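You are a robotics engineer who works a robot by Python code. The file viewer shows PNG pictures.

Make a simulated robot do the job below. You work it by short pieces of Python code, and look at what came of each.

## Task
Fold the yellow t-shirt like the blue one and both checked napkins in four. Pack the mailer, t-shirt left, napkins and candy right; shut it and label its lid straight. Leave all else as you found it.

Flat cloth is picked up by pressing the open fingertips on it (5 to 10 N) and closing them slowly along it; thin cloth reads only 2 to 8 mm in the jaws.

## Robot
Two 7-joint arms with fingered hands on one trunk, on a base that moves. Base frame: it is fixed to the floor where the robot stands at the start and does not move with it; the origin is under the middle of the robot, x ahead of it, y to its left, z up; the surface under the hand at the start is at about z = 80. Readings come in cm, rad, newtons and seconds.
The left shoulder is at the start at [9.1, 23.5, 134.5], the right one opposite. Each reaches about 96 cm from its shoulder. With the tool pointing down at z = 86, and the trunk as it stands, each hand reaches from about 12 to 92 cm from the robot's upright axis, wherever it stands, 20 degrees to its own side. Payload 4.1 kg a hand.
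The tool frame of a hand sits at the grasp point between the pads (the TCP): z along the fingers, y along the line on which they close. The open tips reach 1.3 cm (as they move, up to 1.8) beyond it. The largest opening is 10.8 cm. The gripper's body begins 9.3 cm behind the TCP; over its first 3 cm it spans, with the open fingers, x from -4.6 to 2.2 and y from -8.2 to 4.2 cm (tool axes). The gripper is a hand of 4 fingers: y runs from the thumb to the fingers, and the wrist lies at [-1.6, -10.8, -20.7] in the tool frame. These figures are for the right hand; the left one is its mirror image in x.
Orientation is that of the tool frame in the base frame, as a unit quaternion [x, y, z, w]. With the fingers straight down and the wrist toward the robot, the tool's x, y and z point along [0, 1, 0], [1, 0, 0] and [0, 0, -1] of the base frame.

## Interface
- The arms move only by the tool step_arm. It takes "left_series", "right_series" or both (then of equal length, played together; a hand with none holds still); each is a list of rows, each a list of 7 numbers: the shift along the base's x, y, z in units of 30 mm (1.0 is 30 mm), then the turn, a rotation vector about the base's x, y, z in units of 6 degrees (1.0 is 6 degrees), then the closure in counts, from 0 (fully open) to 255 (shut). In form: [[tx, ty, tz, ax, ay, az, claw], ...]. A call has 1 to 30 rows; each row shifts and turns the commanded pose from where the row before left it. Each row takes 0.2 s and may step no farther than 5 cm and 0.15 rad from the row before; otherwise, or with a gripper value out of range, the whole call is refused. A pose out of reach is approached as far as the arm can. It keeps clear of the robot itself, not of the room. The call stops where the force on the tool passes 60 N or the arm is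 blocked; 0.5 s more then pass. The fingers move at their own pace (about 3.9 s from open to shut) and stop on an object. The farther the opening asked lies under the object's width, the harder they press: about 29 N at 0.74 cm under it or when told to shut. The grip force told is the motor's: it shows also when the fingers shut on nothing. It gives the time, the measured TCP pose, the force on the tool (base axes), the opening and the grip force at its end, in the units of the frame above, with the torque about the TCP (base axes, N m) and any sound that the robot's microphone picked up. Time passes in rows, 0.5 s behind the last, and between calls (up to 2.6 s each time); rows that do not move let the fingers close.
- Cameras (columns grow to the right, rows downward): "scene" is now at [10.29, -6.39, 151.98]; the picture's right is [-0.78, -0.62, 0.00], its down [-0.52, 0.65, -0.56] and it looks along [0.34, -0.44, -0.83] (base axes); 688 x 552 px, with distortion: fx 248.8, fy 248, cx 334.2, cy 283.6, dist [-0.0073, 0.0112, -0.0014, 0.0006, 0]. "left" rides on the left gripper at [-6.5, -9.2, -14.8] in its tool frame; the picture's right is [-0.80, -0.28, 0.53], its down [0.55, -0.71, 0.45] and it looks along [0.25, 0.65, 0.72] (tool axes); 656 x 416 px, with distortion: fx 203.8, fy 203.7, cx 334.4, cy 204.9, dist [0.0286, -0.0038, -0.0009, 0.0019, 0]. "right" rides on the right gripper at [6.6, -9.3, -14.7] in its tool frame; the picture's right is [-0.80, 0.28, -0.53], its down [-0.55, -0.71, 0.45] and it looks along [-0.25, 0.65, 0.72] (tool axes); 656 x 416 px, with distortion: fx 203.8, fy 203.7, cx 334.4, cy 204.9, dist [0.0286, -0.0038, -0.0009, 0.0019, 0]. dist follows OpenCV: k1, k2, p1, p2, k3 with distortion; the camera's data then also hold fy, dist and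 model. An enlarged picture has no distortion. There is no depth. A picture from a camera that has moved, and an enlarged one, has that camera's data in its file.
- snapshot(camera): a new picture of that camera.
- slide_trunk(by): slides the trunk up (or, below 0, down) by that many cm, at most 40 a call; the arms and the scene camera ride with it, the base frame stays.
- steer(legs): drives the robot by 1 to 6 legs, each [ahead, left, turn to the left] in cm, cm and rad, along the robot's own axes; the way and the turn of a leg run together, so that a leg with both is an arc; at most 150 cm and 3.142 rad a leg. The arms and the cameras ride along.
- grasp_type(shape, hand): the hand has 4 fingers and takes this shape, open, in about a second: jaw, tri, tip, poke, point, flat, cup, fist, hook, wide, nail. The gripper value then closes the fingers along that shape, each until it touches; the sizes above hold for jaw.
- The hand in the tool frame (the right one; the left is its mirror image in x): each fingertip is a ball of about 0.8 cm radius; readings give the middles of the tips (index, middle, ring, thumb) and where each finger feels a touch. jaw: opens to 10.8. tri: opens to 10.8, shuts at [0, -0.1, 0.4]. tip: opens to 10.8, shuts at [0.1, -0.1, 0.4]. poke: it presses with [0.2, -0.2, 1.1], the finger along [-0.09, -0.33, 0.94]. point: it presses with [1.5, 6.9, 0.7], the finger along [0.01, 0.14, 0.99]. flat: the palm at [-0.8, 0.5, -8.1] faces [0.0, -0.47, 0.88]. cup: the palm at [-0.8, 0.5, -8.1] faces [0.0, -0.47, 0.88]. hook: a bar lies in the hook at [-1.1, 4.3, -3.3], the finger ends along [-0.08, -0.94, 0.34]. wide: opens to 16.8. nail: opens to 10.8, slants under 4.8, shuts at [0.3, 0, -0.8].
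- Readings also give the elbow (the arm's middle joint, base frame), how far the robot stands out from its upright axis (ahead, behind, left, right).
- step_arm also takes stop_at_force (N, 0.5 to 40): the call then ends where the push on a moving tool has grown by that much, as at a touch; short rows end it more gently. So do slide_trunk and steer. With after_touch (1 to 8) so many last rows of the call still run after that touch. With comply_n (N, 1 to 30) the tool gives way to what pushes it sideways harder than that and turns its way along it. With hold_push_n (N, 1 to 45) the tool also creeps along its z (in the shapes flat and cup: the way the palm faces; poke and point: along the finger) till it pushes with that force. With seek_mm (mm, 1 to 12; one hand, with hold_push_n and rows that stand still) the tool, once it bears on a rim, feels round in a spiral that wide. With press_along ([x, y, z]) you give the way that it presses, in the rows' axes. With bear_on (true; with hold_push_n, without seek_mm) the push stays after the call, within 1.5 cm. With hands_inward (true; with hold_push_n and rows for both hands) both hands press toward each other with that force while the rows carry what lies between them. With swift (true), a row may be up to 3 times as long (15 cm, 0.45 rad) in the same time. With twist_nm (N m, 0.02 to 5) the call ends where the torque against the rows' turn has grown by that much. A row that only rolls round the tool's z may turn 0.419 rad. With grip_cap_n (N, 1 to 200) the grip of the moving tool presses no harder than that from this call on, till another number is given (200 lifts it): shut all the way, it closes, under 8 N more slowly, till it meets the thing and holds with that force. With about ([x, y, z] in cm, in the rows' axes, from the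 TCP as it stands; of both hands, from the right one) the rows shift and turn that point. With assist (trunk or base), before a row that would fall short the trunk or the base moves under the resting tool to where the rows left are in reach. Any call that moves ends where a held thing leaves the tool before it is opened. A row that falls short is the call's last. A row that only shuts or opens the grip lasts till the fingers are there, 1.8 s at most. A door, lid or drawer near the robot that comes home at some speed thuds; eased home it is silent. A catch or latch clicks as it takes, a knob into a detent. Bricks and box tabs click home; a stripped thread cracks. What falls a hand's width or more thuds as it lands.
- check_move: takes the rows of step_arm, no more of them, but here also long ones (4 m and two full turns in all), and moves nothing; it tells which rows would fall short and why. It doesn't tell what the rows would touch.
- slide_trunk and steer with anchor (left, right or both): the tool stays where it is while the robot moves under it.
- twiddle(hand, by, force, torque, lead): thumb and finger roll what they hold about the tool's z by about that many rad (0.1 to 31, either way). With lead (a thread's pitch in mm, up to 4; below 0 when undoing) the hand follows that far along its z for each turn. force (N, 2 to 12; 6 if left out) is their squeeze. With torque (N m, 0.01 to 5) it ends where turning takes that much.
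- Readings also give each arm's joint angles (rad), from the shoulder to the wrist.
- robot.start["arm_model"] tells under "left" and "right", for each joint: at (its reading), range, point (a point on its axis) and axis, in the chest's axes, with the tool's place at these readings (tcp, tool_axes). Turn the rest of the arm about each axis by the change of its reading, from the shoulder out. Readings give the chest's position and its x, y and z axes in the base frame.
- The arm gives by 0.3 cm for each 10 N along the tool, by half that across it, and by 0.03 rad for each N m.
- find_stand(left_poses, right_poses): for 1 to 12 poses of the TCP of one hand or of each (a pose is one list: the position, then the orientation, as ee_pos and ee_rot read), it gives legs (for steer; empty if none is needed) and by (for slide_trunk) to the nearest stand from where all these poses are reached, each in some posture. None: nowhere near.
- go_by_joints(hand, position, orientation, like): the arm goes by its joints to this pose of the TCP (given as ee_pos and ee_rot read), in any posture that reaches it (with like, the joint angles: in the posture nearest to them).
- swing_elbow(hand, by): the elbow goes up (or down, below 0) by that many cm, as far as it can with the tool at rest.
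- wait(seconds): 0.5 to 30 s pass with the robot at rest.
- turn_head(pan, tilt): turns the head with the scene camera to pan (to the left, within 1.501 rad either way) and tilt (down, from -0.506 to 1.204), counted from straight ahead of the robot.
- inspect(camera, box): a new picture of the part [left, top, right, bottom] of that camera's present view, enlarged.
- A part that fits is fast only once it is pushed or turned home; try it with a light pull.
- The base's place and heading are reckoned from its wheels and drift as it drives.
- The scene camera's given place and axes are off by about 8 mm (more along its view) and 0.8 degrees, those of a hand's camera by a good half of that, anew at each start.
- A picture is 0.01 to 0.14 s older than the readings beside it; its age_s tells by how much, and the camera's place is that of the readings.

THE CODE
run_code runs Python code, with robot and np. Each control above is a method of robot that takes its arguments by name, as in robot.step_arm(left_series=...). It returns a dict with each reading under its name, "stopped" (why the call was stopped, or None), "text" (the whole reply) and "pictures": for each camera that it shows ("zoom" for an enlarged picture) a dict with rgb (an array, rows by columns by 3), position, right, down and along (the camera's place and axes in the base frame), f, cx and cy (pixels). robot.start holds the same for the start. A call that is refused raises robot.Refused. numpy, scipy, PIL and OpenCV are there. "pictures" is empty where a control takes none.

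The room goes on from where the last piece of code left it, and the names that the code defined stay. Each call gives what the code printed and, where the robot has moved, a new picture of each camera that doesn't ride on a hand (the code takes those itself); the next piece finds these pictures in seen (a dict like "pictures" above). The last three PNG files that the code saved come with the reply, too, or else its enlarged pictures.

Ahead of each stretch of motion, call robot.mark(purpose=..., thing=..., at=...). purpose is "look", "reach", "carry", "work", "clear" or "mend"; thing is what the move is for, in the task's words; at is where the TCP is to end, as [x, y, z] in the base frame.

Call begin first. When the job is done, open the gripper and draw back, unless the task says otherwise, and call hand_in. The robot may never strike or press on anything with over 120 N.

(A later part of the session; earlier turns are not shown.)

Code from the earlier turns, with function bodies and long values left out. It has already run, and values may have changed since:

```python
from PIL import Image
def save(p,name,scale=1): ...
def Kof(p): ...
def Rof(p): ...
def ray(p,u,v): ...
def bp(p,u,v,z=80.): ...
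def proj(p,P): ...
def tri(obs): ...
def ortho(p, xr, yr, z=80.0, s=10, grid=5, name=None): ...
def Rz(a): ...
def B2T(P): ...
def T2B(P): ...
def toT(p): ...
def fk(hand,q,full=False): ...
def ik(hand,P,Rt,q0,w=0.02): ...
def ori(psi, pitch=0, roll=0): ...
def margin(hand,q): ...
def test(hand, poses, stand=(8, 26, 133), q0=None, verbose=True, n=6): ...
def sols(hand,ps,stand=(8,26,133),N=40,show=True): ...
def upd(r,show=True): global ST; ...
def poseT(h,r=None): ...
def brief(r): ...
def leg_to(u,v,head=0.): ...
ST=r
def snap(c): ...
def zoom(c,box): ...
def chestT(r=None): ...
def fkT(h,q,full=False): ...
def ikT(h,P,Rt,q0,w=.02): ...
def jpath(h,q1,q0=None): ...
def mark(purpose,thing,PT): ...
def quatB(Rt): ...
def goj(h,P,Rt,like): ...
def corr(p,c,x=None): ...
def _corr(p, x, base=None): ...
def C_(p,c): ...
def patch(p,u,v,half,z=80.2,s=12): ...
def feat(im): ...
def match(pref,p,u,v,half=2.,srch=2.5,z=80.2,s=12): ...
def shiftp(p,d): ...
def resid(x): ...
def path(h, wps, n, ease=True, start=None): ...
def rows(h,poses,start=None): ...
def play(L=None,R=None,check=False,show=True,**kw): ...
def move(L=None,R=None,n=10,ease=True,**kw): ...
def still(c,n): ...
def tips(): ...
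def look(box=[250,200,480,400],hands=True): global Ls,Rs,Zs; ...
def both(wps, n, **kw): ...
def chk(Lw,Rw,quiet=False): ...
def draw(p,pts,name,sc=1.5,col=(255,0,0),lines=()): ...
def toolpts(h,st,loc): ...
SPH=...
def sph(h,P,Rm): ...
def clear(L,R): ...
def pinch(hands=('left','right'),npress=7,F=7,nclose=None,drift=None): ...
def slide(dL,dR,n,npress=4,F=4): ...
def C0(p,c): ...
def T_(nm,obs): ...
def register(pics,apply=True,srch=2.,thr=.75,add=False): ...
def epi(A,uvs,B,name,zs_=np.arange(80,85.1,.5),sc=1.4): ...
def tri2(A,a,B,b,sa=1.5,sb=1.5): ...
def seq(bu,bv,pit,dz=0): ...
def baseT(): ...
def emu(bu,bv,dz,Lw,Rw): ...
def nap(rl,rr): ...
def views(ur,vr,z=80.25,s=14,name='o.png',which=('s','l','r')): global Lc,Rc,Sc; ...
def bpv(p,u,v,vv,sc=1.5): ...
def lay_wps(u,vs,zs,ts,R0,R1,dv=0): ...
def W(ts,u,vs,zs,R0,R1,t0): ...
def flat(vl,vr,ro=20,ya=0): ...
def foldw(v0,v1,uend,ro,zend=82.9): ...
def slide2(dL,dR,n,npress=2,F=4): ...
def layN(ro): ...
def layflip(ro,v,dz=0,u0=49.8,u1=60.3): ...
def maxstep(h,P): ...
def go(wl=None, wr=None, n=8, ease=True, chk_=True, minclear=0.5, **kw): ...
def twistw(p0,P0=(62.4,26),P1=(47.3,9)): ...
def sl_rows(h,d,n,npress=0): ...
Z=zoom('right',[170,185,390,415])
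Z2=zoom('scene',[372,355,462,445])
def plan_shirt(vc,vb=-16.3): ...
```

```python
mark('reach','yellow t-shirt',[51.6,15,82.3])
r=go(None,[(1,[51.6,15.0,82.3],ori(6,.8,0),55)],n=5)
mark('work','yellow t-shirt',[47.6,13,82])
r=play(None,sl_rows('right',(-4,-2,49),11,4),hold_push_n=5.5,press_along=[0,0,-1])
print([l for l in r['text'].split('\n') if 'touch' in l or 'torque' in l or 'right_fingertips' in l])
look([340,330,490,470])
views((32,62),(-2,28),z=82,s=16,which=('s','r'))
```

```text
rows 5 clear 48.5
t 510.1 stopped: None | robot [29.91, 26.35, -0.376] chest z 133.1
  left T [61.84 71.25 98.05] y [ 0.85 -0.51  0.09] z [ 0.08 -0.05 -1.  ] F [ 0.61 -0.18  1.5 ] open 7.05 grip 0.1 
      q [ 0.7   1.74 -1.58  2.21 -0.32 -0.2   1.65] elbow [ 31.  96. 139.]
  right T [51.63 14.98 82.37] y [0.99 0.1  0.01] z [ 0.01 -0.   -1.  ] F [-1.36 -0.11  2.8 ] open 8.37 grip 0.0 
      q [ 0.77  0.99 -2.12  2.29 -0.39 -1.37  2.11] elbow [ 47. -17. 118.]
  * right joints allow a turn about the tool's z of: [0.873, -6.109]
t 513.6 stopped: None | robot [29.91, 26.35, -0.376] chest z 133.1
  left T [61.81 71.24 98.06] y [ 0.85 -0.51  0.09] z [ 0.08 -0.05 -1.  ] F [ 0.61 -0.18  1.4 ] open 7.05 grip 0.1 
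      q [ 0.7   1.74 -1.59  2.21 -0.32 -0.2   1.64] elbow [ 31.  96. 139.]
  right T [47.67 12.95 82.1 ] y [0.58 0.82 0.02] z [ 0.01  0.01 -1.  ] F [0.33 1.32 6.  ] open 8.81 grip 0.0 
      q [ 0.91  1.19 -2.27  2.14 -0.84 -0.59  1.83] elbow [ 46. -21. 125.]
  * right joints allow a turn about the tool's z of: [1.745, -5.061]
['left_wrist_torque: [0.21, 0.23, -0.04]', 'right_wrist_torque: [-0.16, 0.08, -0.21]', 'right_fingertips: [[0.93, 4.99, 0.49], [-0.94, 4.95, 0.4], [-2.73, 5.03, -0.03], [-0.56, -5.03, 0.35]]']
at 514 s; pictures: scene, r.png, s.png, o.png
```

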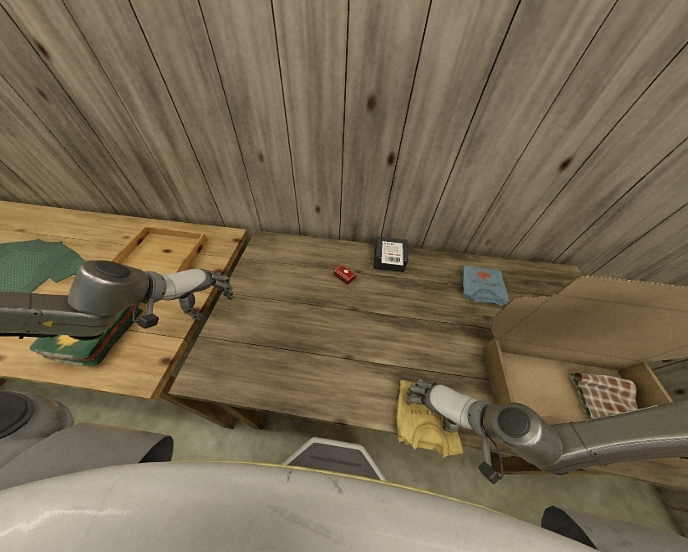

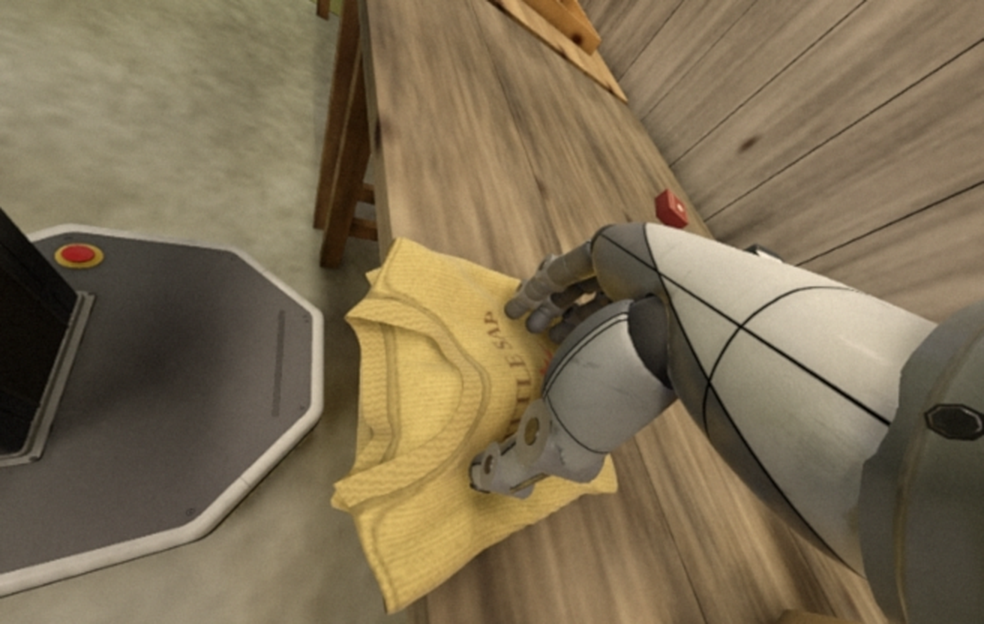

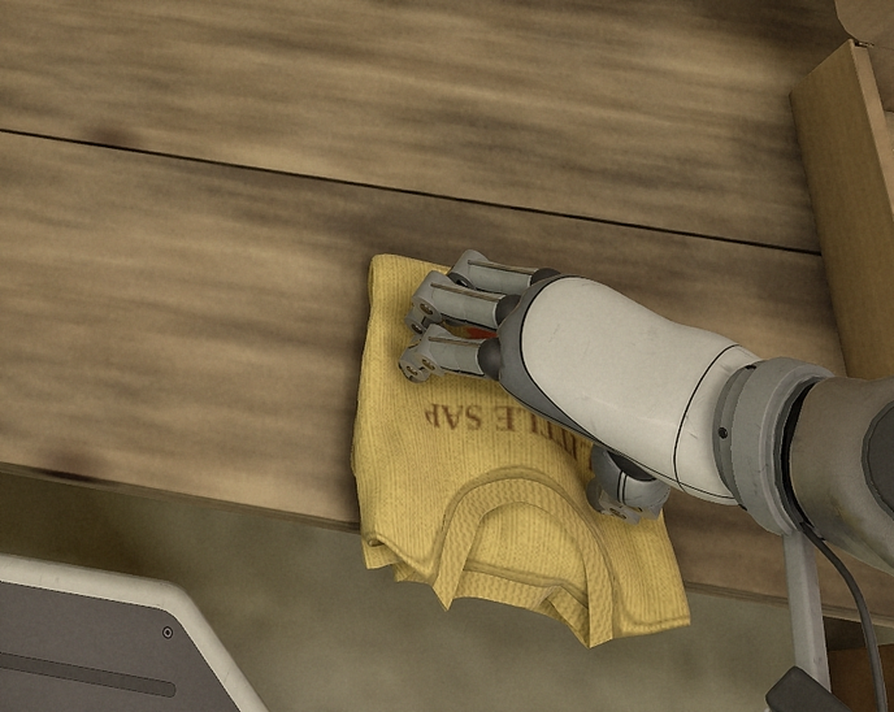

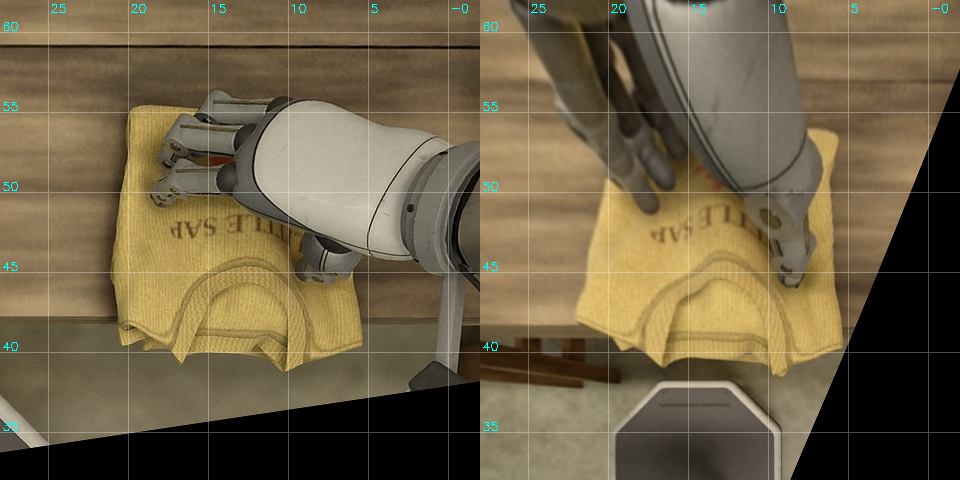

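```python
mark('work','yellow t-shirt',[45.7,13,82])
r=play(None,sl_rows('right',(-2.0,0,5),4,0),hold_push_n=5.5,press_along=[0,0,-1])
mark('reach','red toffee box (candy)',[90.5,38.5,89])
r=go(None,[(.17,[45.8,13,87.5],ori(60,1,0),55),(.55,[66,25,93],ori(57,1,-3),52),(1,[90.8,38.9,89.5],ori(54,2,-5),52)],n=16)
look([280,220,480,480])
views((82,102),(30,50),z=82.45,s=22,which=('s','l','r'))
```

```text
t 515.0 stopped: None | robot [29.91, 26.35, -0.376] chest z 133.09
  left T [61.81 71.22 98.08] y [ 0.85 -0.51  0.09] z [ 0.08 -0.05 -1.  ] F [ 0.52 -0.22  1.4 ] open 7.05 grip 0.0 
      q [ 0.7   1.74 -1.59  2.21 -0.32 -0.2   1.64] elbow [ 31.  96. 139.]
  right T [45.66 12.9  82.05] y [0.5  0.86 0.02] z [ 0.01  0.01 -1.  ] F [2.15 1.08 5.  ] open 8.35 grip 0.1 
      q [ 0.9   1.2  -2.27  2.14 -0.9  -0.54  1.79] elbow [ 46. -22. 125.]
  * right joints allow a turn about the tool's z of: [2.793, -4.887]
rows 22 clear 33.4
t 520.0 stopped: None | robot [29.91, 26.35, -0.376] chest z 133.13
  left T [61.84 71.28 98.05] y [ 0.85 -0.51  0.09] z [ 0.08 -0.05 -1.  ] F [0.2 0.3 0.9] open 7.05 grip 0.1 
      q [ 0.7   1.74 -1.58  2.22 -0.32 -0.21  1.65] elbow [ 31.  96. 139.]
  right T [90.75 39.05 89.36] y [0.58 0.81 0.03] z [ 0.08 -0.02 -1.  ] F [-0.65  0.28 -0.3 ] open 8.66 grip 0.0 
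      q [ 1.5   0.37 -2.23  1.18  0.36 -0.04  1.57] elbow [ 65.  10. 131.]
  * right joints allow a turn about the tool's z of: [2.094, -0.698]
at 520 s; pictures: scene, r.png, s.png, o.png
```

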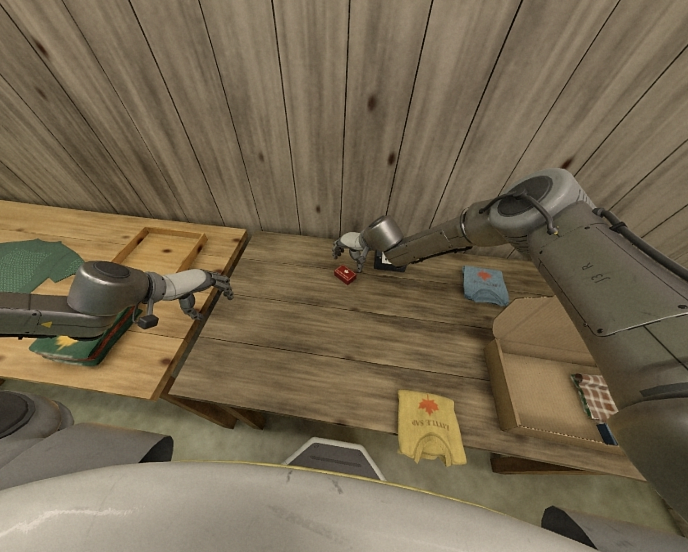

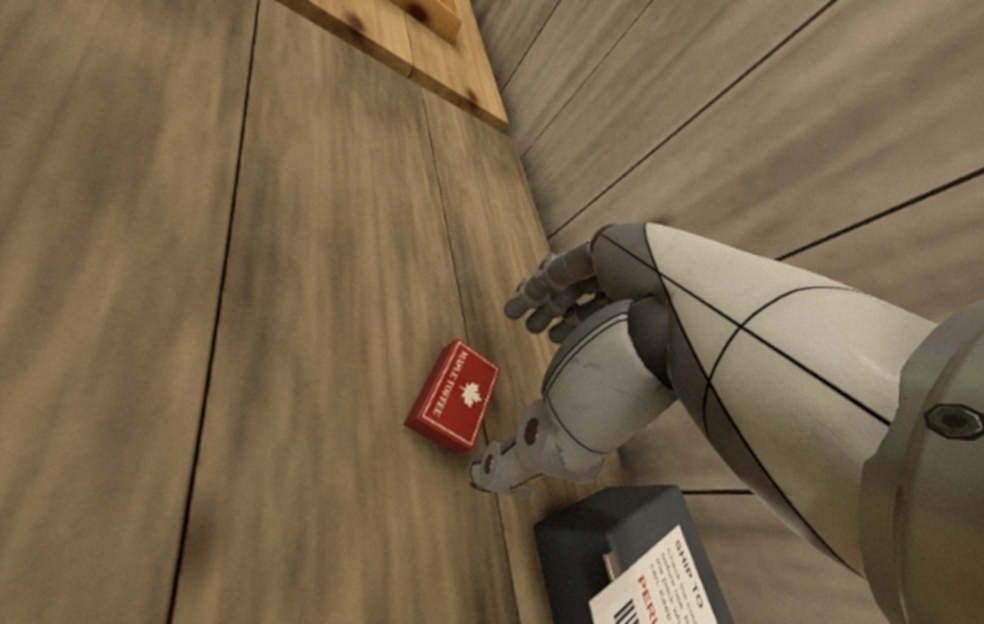

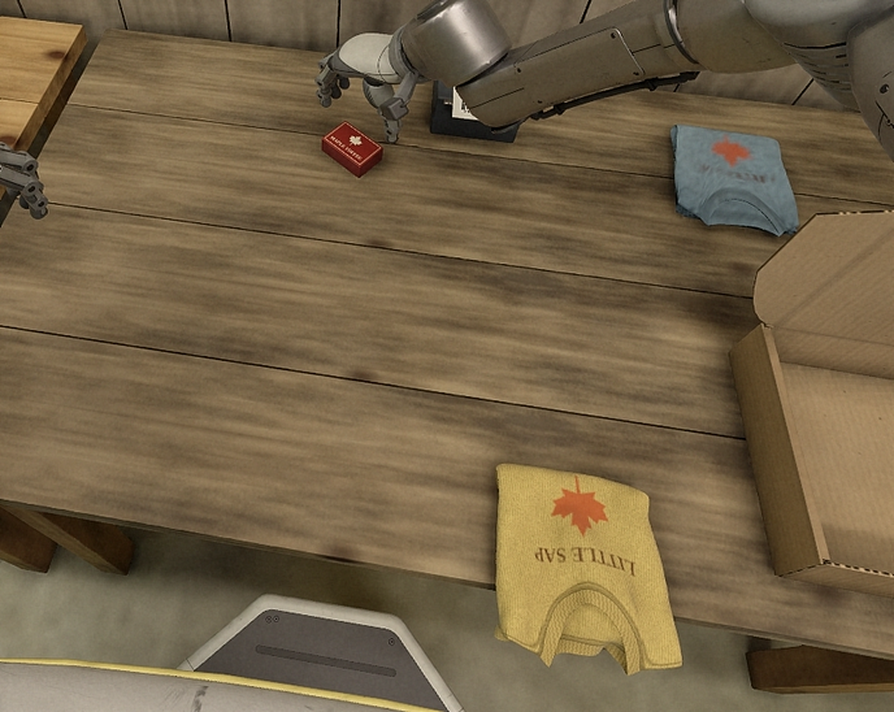

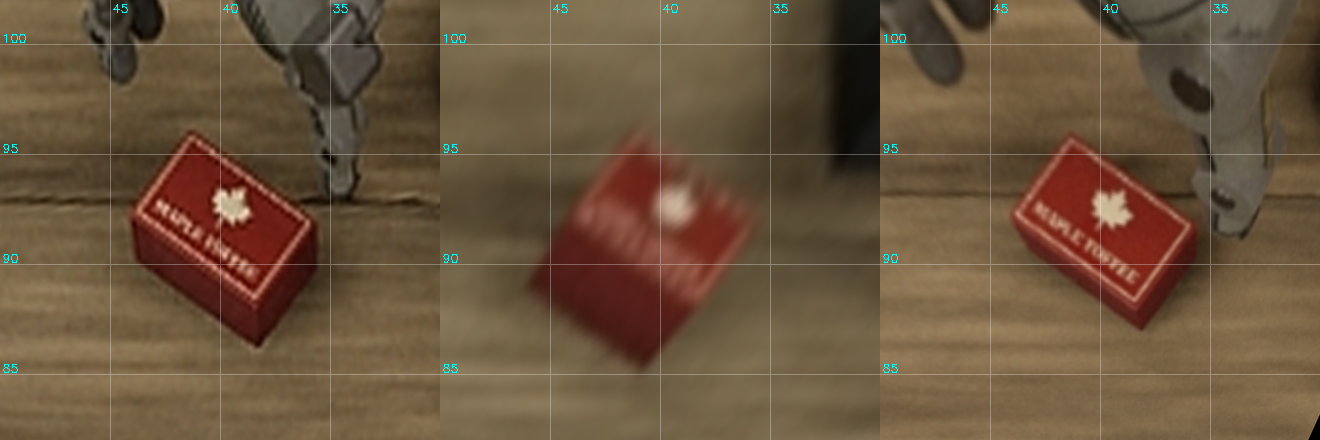

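```python
mark('reach','red toffee box (candy)',[92.2,39.65,82.05])
r=go(None,[(.55,[92.15,39.6,85],ori(54.7,1.5,-5),50),(1,[92.2,39.65,82.05],ori(54.7,1,-5),50)],n=7,stop_at_force=10)
r=play(None,still((50,140),5)+still(140,2),grip_cap_n=7)
print([l for l in r['text'].split('\n') if 'touch' in l or 'right_fingertips' in l])
Rs=snap('right');save(Rs,'r.png',1.5)
```

```text
rows 7 clear 33.5
t 524.0 stopped: None | robot [29.91, 26.35, -0.376] chest z 133.12
  left T [61.83 71.27 98.05] y [ 0.85 -0.51  0.09] z [ 0.08 -0.05 -1.  ] F [0.26 0.43 0.9 ] open 7.05 grip 0.0 
      q [ 0.7   1.74 -1.58  2.22 -0.32 -0.21  1.65] elbow [ 31.  96. 139.]
  right T [92.17 39.6  81.98] y [0.58 0.81 0.02] z [ 0.09 -0.04 -1.  ] F [ 0.43 -0.8  -0.3 ] open 8.79 grip 0.1 
      q [ 1.35  0.21 -2.28  0.86  0.43  0.07  1.5 ] elbow [ 63.  14. 123.]
  * right joints allow a turn about the tool's z of: [1.571, -0.349]
t 526.9 stopped: None | robot [29.91, 26.35, -0.376] chest z 133.12
  left T [61.83 71.27 98.05] y [ 0.85 -0.51  0.09] z [ 0.08 -0.05 -1.  ] F [0.35 0.46 0.9 ] open 7.05 grip 0.1 
      q [ 0.7   1.74 -1.58  2.22 -0.32 -0.21  1.65] elbow [ 31.  96. 139.]
  right T [92.16 39.61 82.06] y [0.58 0.81 0.02] z [ 0.09 -0.04 -1.  ] F [ 0.71 -0.69 -0.7 ] open 6.73 grip 6.6 
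      q [ 1.35  0.22 -2.28  0.86  0.43  0.07  1.5 ] elbow [ 64.  13. 123.]
  * right_touch: [[0.9, 3.48, 0.35], [-0.96, 3.56, 0.36], [-2.19, 3.54, 0.01], [-0.45, -3.58, 0.34]]
  * right joints allow a turn about the tool's z of: [1.571, -0.349]
['right_fingertips: [[0.94, 4.13, 0.34], [-0.96, 4.11, 0.36], [-2.73, 3.78, -0.02], [-0.48, -4.29, 0.31]]', 'right_touch: [[0.9, 3.48, 0.35], [-0.96, 3.56, 0.36], [-2.19, 3.54, 0.01], [-0.45, -3.58, 0.34]]']
at 527 s; pictures: scene, r.png
```

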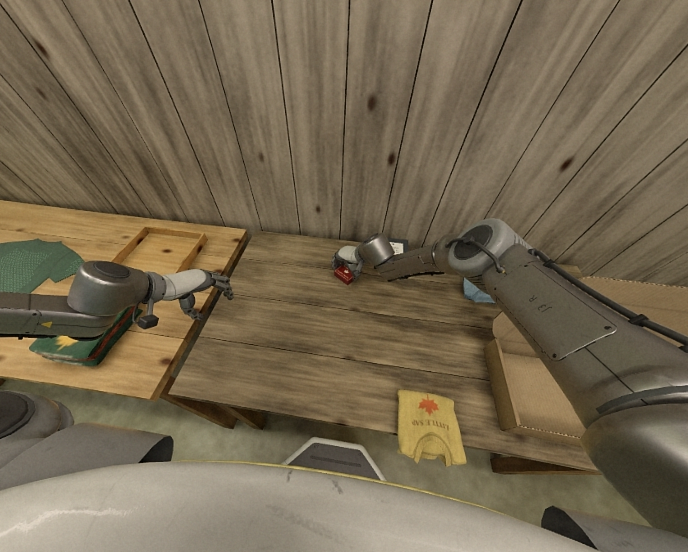

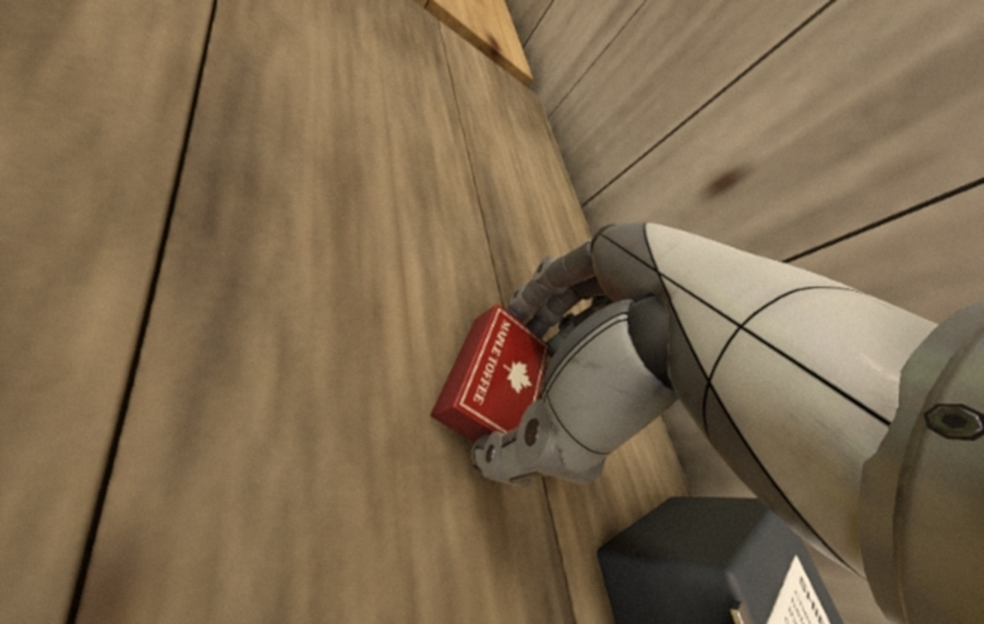

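```python
mark('carry','red toffee box (candy)',[58,10,98])
r=go(None,[(.2,[91.5,39.2,88],ori(54.7,1,-5),140),(.6,[76,26,96],ori(60,1,-5),140),(1,[58,10,98],ori(70,1,-5),140)],n=16)
if not r['stopped'] and ST['right_opening']>6:
    mark('carry','red toffee box (candy)',[39,-23.6,98])
    r=upd(robot.steer(legs=[leg_to(-1,1)]))
```

```text
rows 19 clear 33.5
t 531.2 stopped: None | robot [29.91, 26.35, -0.376] chest z 133.08
  left T [61.79 71.18 98.09] y [ 0.85 -0.51  0.09] z [ 0.08 -0.05 -1.  ] F [0.43 0.28 0.8 ] open 7.05 grip 0.1 
      q [ 0.7   1.74 -1.59  2.21 -0.32 -0.2   1.65] elbow [ 31.  96. 139.]
  right T [57.87  9.82 98.03] y [0.34 0.94 0.02] z [ 0.09 -0.01 -1.  ] F [-0.35  0.61 -2.6 ] open 6.81 grip 7.5 
      q [ 1.43  1.5  -2.34  2.32 -0.29 -0.14  1.23] elbow [ 43. -23. 141.]
  * right_touch: [[0.95, 3.54, 0.36], [-0.93, 3.51, 0.43], [-2.17, 3.64, 0.02], [-0.57, -3.67, 0.19]]
  * right joints allow a turn about the tool's z of: [0.873, -4.538]
t 534.3 stopped: None | robot [-0.83, 1.69, -0.375] chest z 133.08
  left T [42.7  36.61 98.08] y [ 0.85 -0.51  0.09] z [ 0.08 -0.05 -1.  ] F [-0.87  0.83  0.4 ] open 7.05 grip 0.0 
      q [ 0.7   1.74 -1.59  2.21 -0.32 -0.2   1.65] elbow [ 12.  62. 139.]
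  right T [ 38.66 -24.72  98.01] y [0.34 0.94 0.02] z [ 0.08 -0.01 -1.  ] F [-0.04  0.09 -1.5 ] open 6.71 grip 7.0 
      q [ 1.45  1.49 -2.36  2.32 -0.29 -0.14  1.23] elbow [ 24. -58. 141.]
  * right_touch: [[0.91, 3.49, 0.37], [-0.94, 3.56, 0.37], [-2.07, 3.62, 0.03], [-0.33, -3.57, 0.34]]
at 534 s; pictures: scene
```

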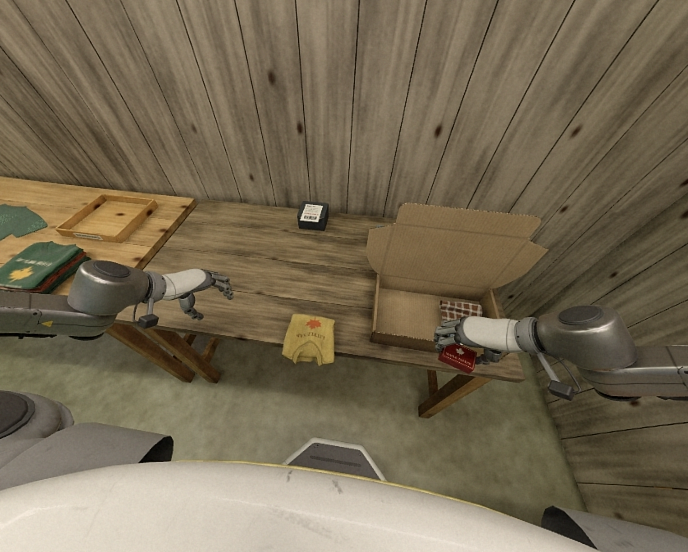

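```python
Za=zoom('scene',[170,190,380,370]);Zb=zoom('scene',[260,200,400,370])
register([Za,Zb]);print(baseT(),poseT('right')[0])
look([355,190,555,390])
views((40,74),(-48,-2),z=82.6,s=14,which=('s','r'))
```

```text
matches 60 inliers 42 shift [0.03 0.28] turn deg -0.04 centre [84.63 18.34]
[-1.16  0.66] [ 38.66 -24.4   98.01]
at 534 s; pictures: r.png, s.png, o.png
```

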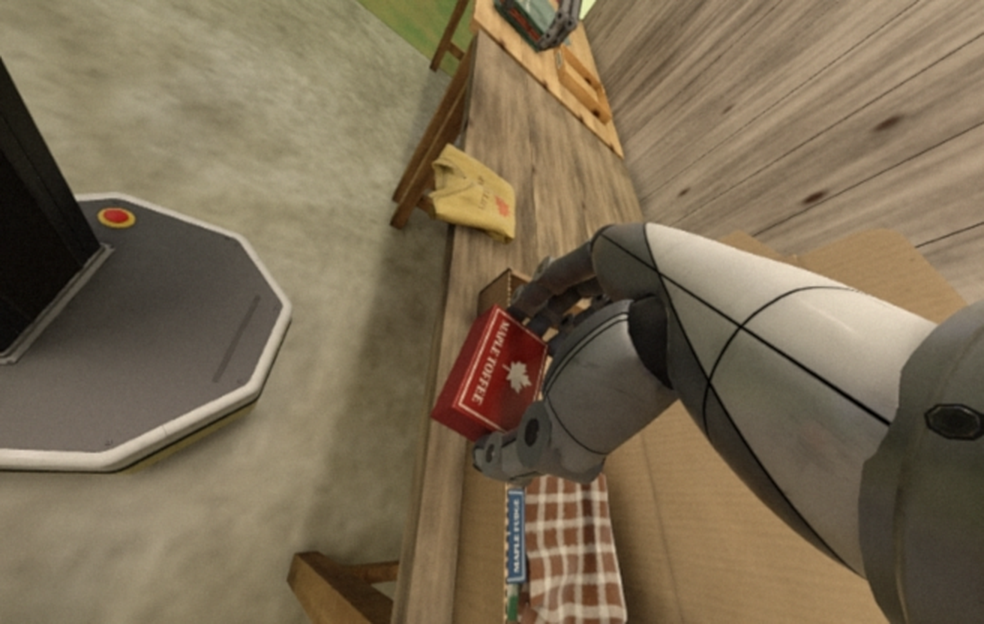

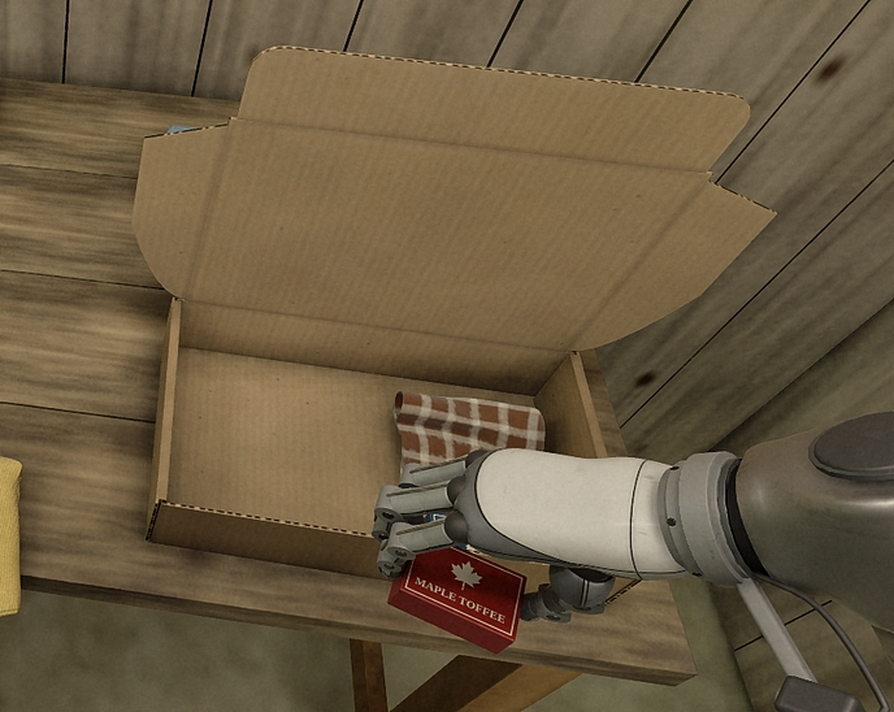

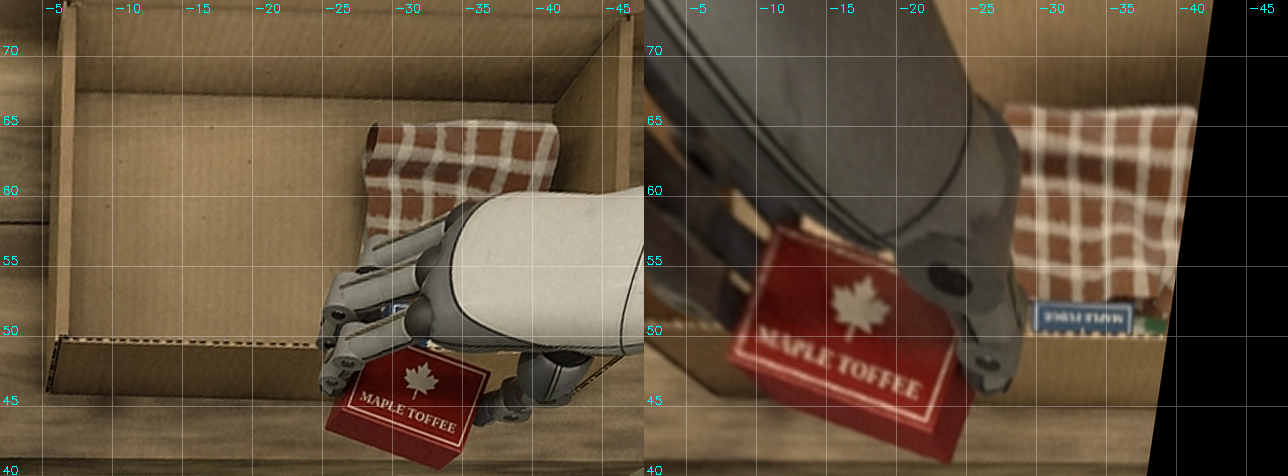

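```python
mark('carry','red toffee box (candy)',[51.3,-33.25,90.5])
r=go(None,[(.7,[50.3,-32.5,94],ori(86,1,-5),140),(1,[51.3,-33.25,90.5],ori(88.8,1,-5),140)],n=9)
look([400,260,530,390])
views((42,70),(-48,-22),z=82.8,s=20,which=('s','r'))
```

```text
rows 9 clear 54.7
t 537.3 stopped: None | robot [-0.82, 1.69, -0.375] chest z 133.08
  left T [42.76 36.94 98.09] y [ 0.85 -0.51  0.09] z [ 0.08 -0.05 -1.  ] F [-1.04  0.45  1.3 ] open 7.05 grip 0.0 
      q [ 0.7   1.74 -1.58  2.21 -0.32 -0.2   1.65] elbow [ 12.  62. 139.]
  right T [ 51.32 -33.12  90.48] y [0.02 1.   0.01] z [ 0.09  0.01 -1.  ] F [ 0.28  0.11 -1.2 ] open 6.86 grip 7.0 
      q [ 1.26  1.29 -2.14  1.64 -0.15  0.51  0.89] elbow [ 29. -55. 135.]
  * right_touch: [[0.87, 3.48, 0.39], [-0.92, 3.49, 0.42], [-2.08, 3.46, -0.05], [-0.42, -3.58, 0.3]]
  * right joints allow a turn about the tool's z of: [3.316, -4.363]
at 537 s; pictures: scene, r.png, s.png, o.png
```

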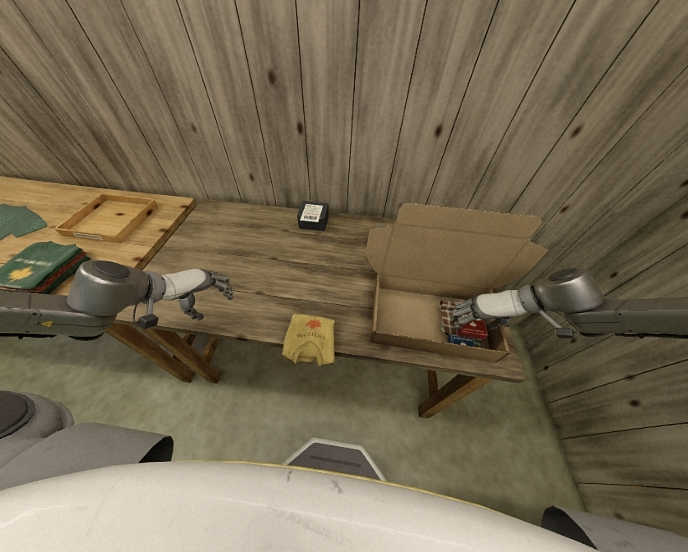

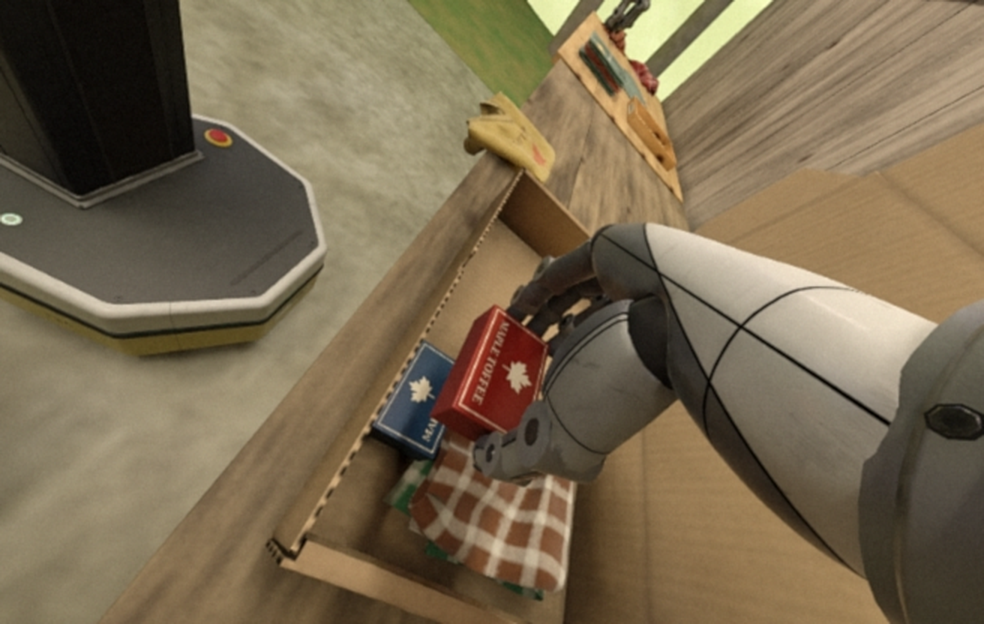

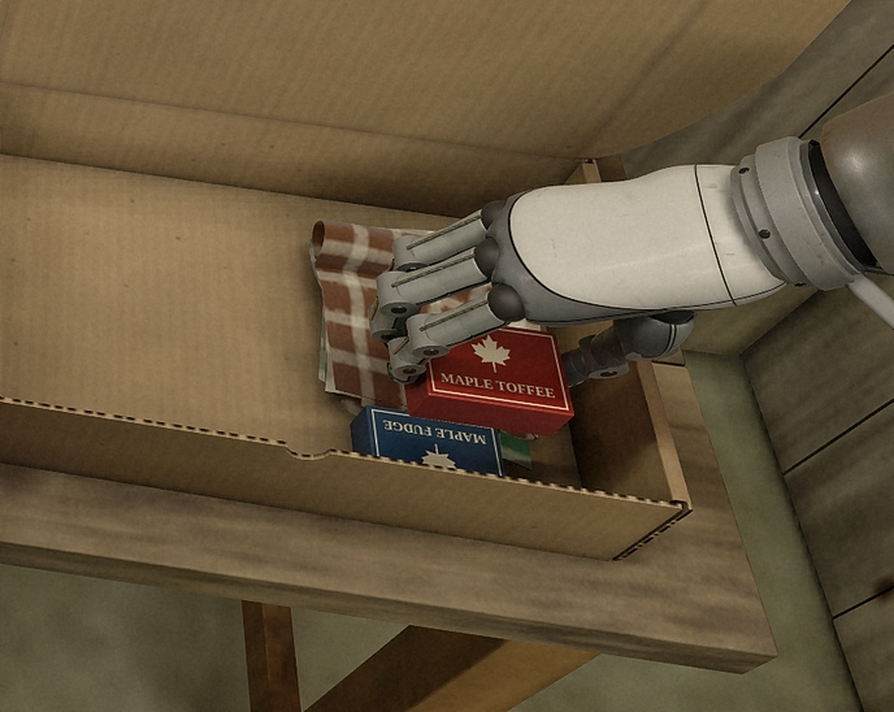

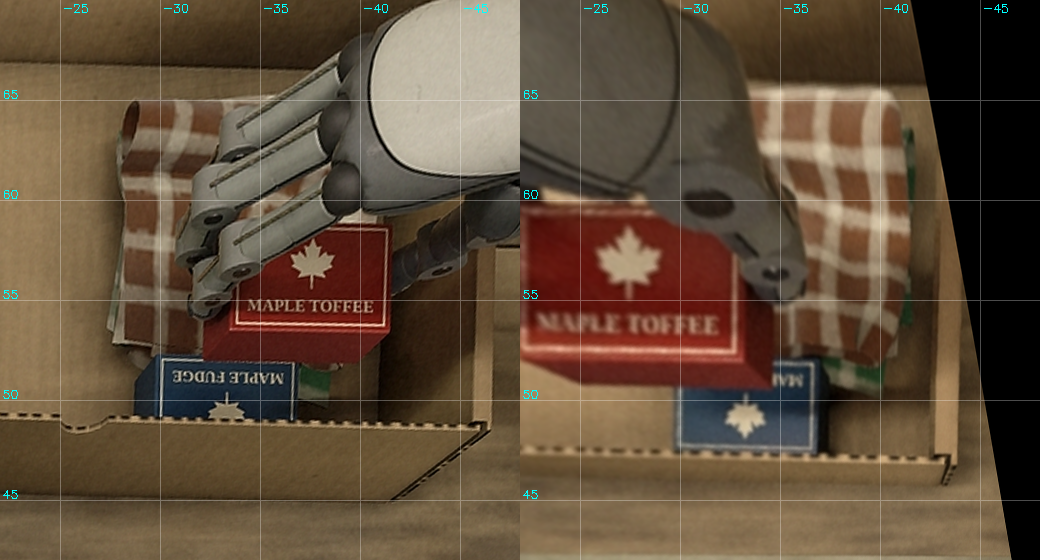

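```python
mark('carry','red toffee box (candy)',[51.2,-33.25,84.65])
r=go(None,[(1,[51.2,-33.25,84.62],ori(88.8,1,-5),140)],n=7,stop_at_force=6)
mark('clear','red toffee box (candy)',[50.5,-33,93])
r=play(None,still((100,55),2)+still(55,2))
r=go(None,[(.6,[51.0,-33.2,89.5],None,55),(1,[49.5,-32,94],ori(84,2,-3),55)],n=6)
look([400,260,530,390])
views((42,70),(-48,-22),z=85.1,s=20,which=('s','r'))
```

```text
rows 7 clear 63.1
t 540.5 stopped: stopped in row 7 (right hand): the force on the tool changed by as much as was asked; the commanded pose now lies on the row's line, as far along as the tool got | robot [-0.82, 1.69, -0.375] chest z 133.08
  left T [42.76 36.95 98.07] y [ 0.85 -0.51  0.09] z [ 0.08 -0.05 -1.  ] F [-0.63  0.5   1.3 ] open 7.05 grip 0.1 
      q [ 0.7   1.74 -1.58  2.21 -0.32 -0.2   1.65] elbow [ 12.  62. 139.]
  right T [ 51.25 -33.17  84.98] y [0.02 1.   0.01] z [ 0.09  0.01 -1.  ] F [ 0.24 -0.87  2.2 ] open 6.76 grip 7.0 
      q [ 1.13  1.21 -2.08  1.54 -0.11  0.5   0.81] elbow [ 30. -54. 131.]
  * right_touch: [[0.87, 3.47, 0.43], [-1.01, 3.51, 0.37], [-2.14, 3.54, 0.04], [-0.42, -3.65, 0.27]]
  * right joints allow a turn about the tool's z of: [3.491, -4.189]
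  * stopped in row 7 (right hand): the force on the tool changed by as much as was asked; the commanded pose now lies on the row's line, as far along as the tool got
t 542.2 stopped: None | robot [-0.82, 1.69, -0.375] chest z 133.08
  left T [42.76 36.94 98.09] y [ 0.85 -0.51  0.09] z [ 0.08 -0.05 -1.  ] F [-0.63  0.5   1.2 ] open 7.05 grip 0.0 
      q [ 0.7   1.74 -1.58  2.21 -0.32 -0.2   1.65] elbow [ 12.  62. 139.]
  right T [ 51.23 -33.25  84.91] y [0.02 1.   0.02] z [ 0.08  0.02 -1.  ] F [ 0.26 -0.65 -0.1 ] open 8.53 grip 0.1 
      q [ 1.12  1.21 -2.08  1.52 -0.1   0.52  0.81] elbow [ 30. -54. 131.]
  * right joints allow a turn about the tool's z of: [3.491, -4.189]
rows 6 clear 61.5
t 543.8 stopped: None | robot [-0.82, 1.69, -0.375] chest z 133.08
  left T [42.74 36.96 98.09] y [ 0.85 -0.51  0.09] z [ 0.08 -0.05 -1.  ] F [-0.59  0.41  1.3 ] open 7.05 grip 0.0 
      q [ 0.7   1.74 -1.58  2.21 -0.32 -0.2   1.65] elbow [ 12.  62. 139.]
  right T [ 49.52 -31.98  94.  ] y [0.1  0.99 0.03] z [ 0.06  0.02 -1.  ] F [ 0.8  -0.11  1.5 ] open 8.53 grip 0.0 
      q [ 1.33  1.37 -2.17  1.76 -0.19  0.46  1.03] elbow [ 28. -56. 138.]
  * right joints allow a turn about the tool's z of: [3.142, -4.538]
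at 544 s; pictures: scene, r.png, s.png, o.png
```

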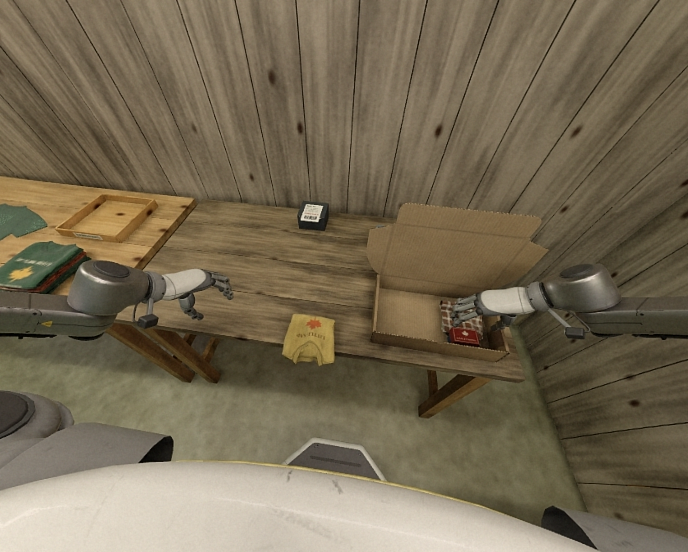

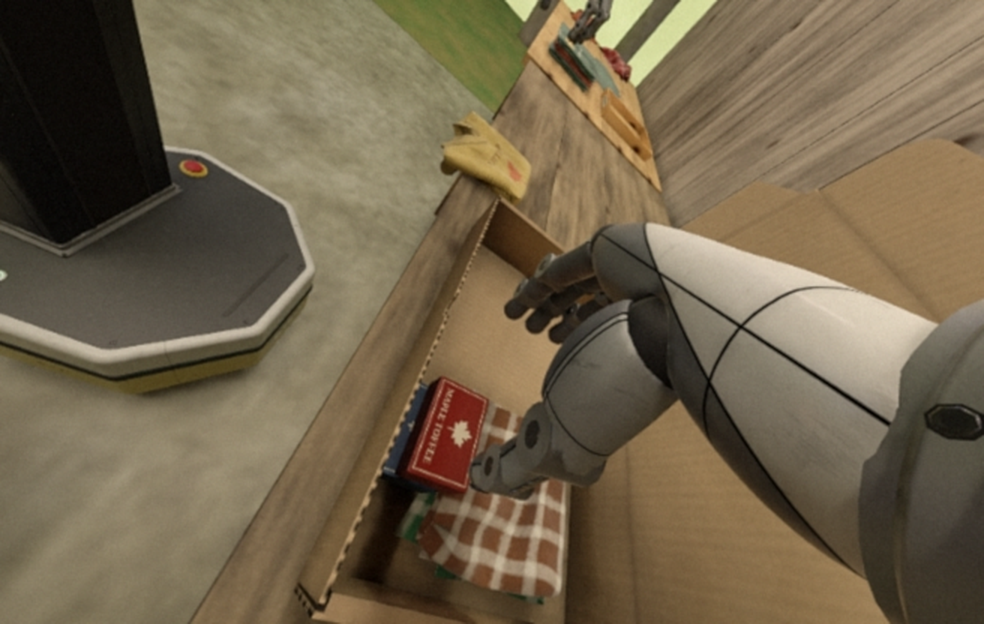

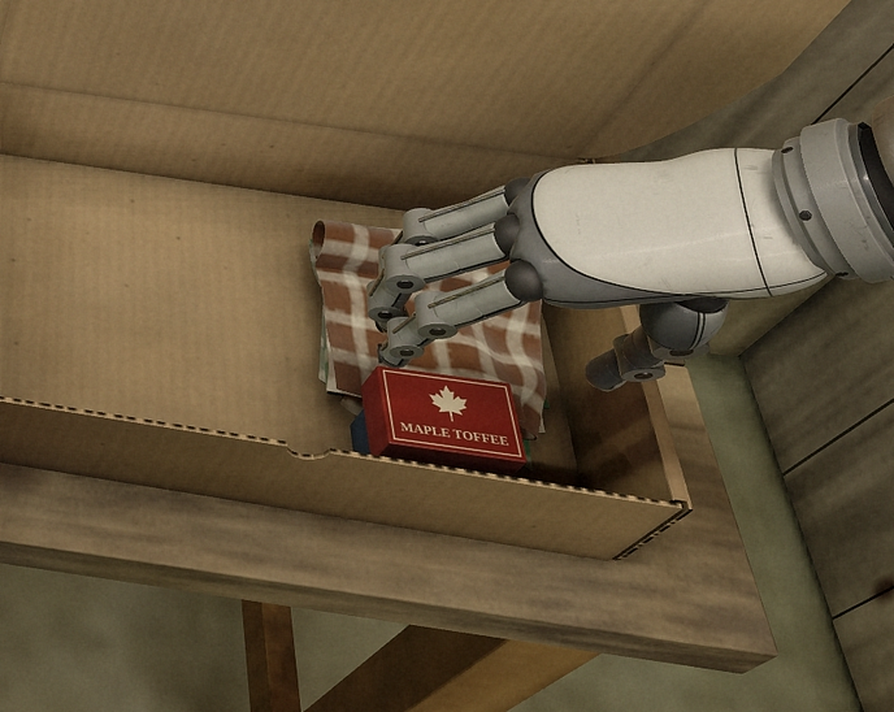

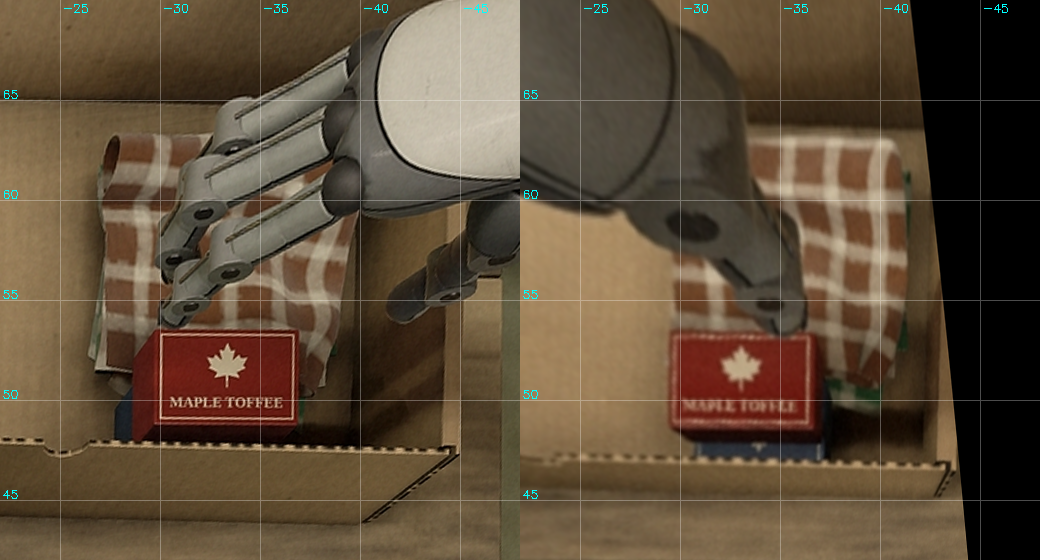

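```python
Zs=zoom('scene',[268,300,350,378]);save(Zs,'s.png',1.2)
Zr=zoom('right',[280,60,375,150]);save(Zr,'r.png',1.2)
print(Zs['rgb'].shape,Zr['rgb'].shape)
print(SPH)
Image.fromarray(ortho(C_(Zs,'scene'),(32,58),(0,26),z=81.5,s=26,grid=5)).save('o.png')
```

```text
(548, 688, 3) (418, 656, 3)
[[  7.1  -10.2  -15.8    2.  ]
 [ -1.6  -10.8  -20.7    5.3 ]
 [ -1.3   -7.   -15.5    3.6 ]
 [ -1.    -2.5  -10.5    3.7 ]
 [  1.1    3.    -6.     1.3 ]
 [  1.     2.5   -2.5    1.1 ]
 [  0.9    1.     0.4    0.85]
 [ -3.3    3.    -6.     1.4 ]
 [ -2.8    1.     0.     0.85]
 [  0.    -3.8   -5.5    2.  ]
 [  0.    -1.     0.3    0.85]]
at 544 s; pictures: s.png, r.png, o.png
```

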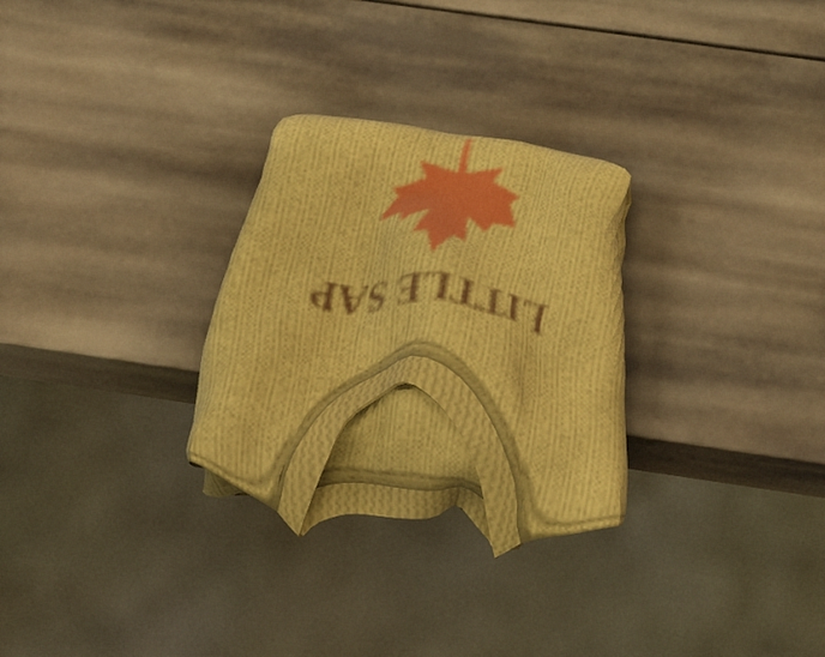

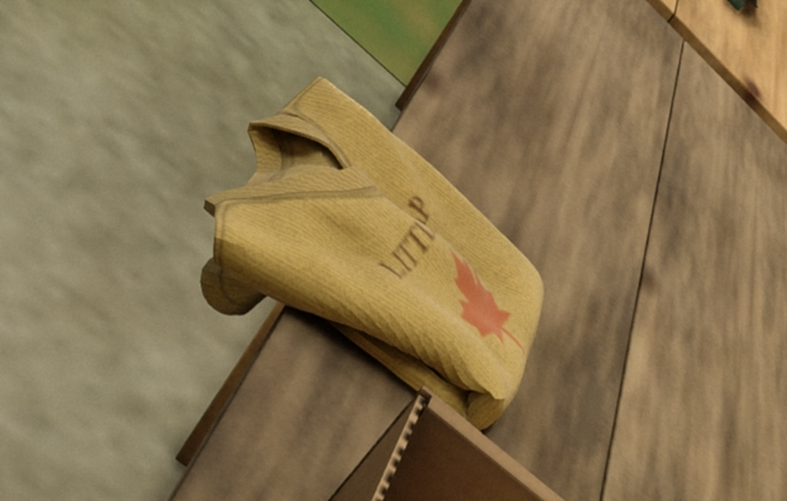

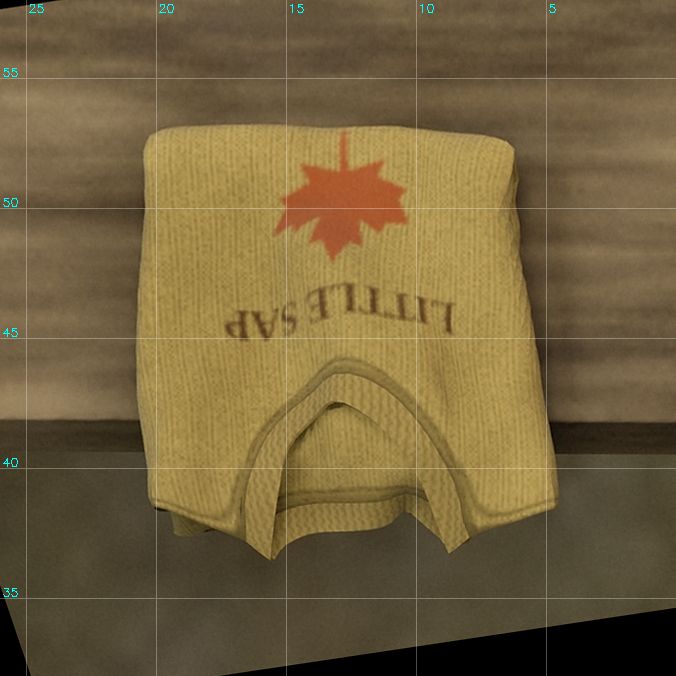

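```python
mark('reach','yellow t-shirt',[32.5,19,81.5])
vc=12.8
r=go([(.5,[36,29,92],ori(-14,30,-10),70),(1,[32.5,vc+6,81.5],ori(0,60,-20),50)],
     [(.3,[41,-23,96],ori(62,12,2),55),(.65,[34,-6,91],ori(28,38,12),50),(1,[32.5,vc-6,81.5],ori(0,60,20),50)],n=18)
look([250,290,370,400])
```

```text
rows 18 clear 5.5
t 550.4 stopped: None | robot [-0.82, 1.69, -0.375] chest z 133.12
  left T [32.46 18.93 81.44] y [0.5  0.   0.87] z [ 0.81 -0.34 -0.47] F [-0.91 -1.23 -0.6 ] open 8.89 grip 0.0 
      q [-0.17  0.79 -1.09  1.53 -2.09 -1.15  2.81] elbow [  1.  49. 104.]
  right T [32.41  6.86 81.48] y [0.5  0.01 0.87] z [ 0.81  0.34 -0.47] F [ 2.3  -1.99  1.5 ] open 8.61 grip 0.0 
      q [-0.37  0.17 -1.08  1.7   0.92  0.8  -0.96] elbow [ -7. -27.  97.]
  * left joints allow a turn about the tool's z of: [3.142, -0.524]
  * right joints allow a turn about the tool's z of: [0.349, -4.887]
at 550 s; pictures: scene, l.png, r.png, s.png
```

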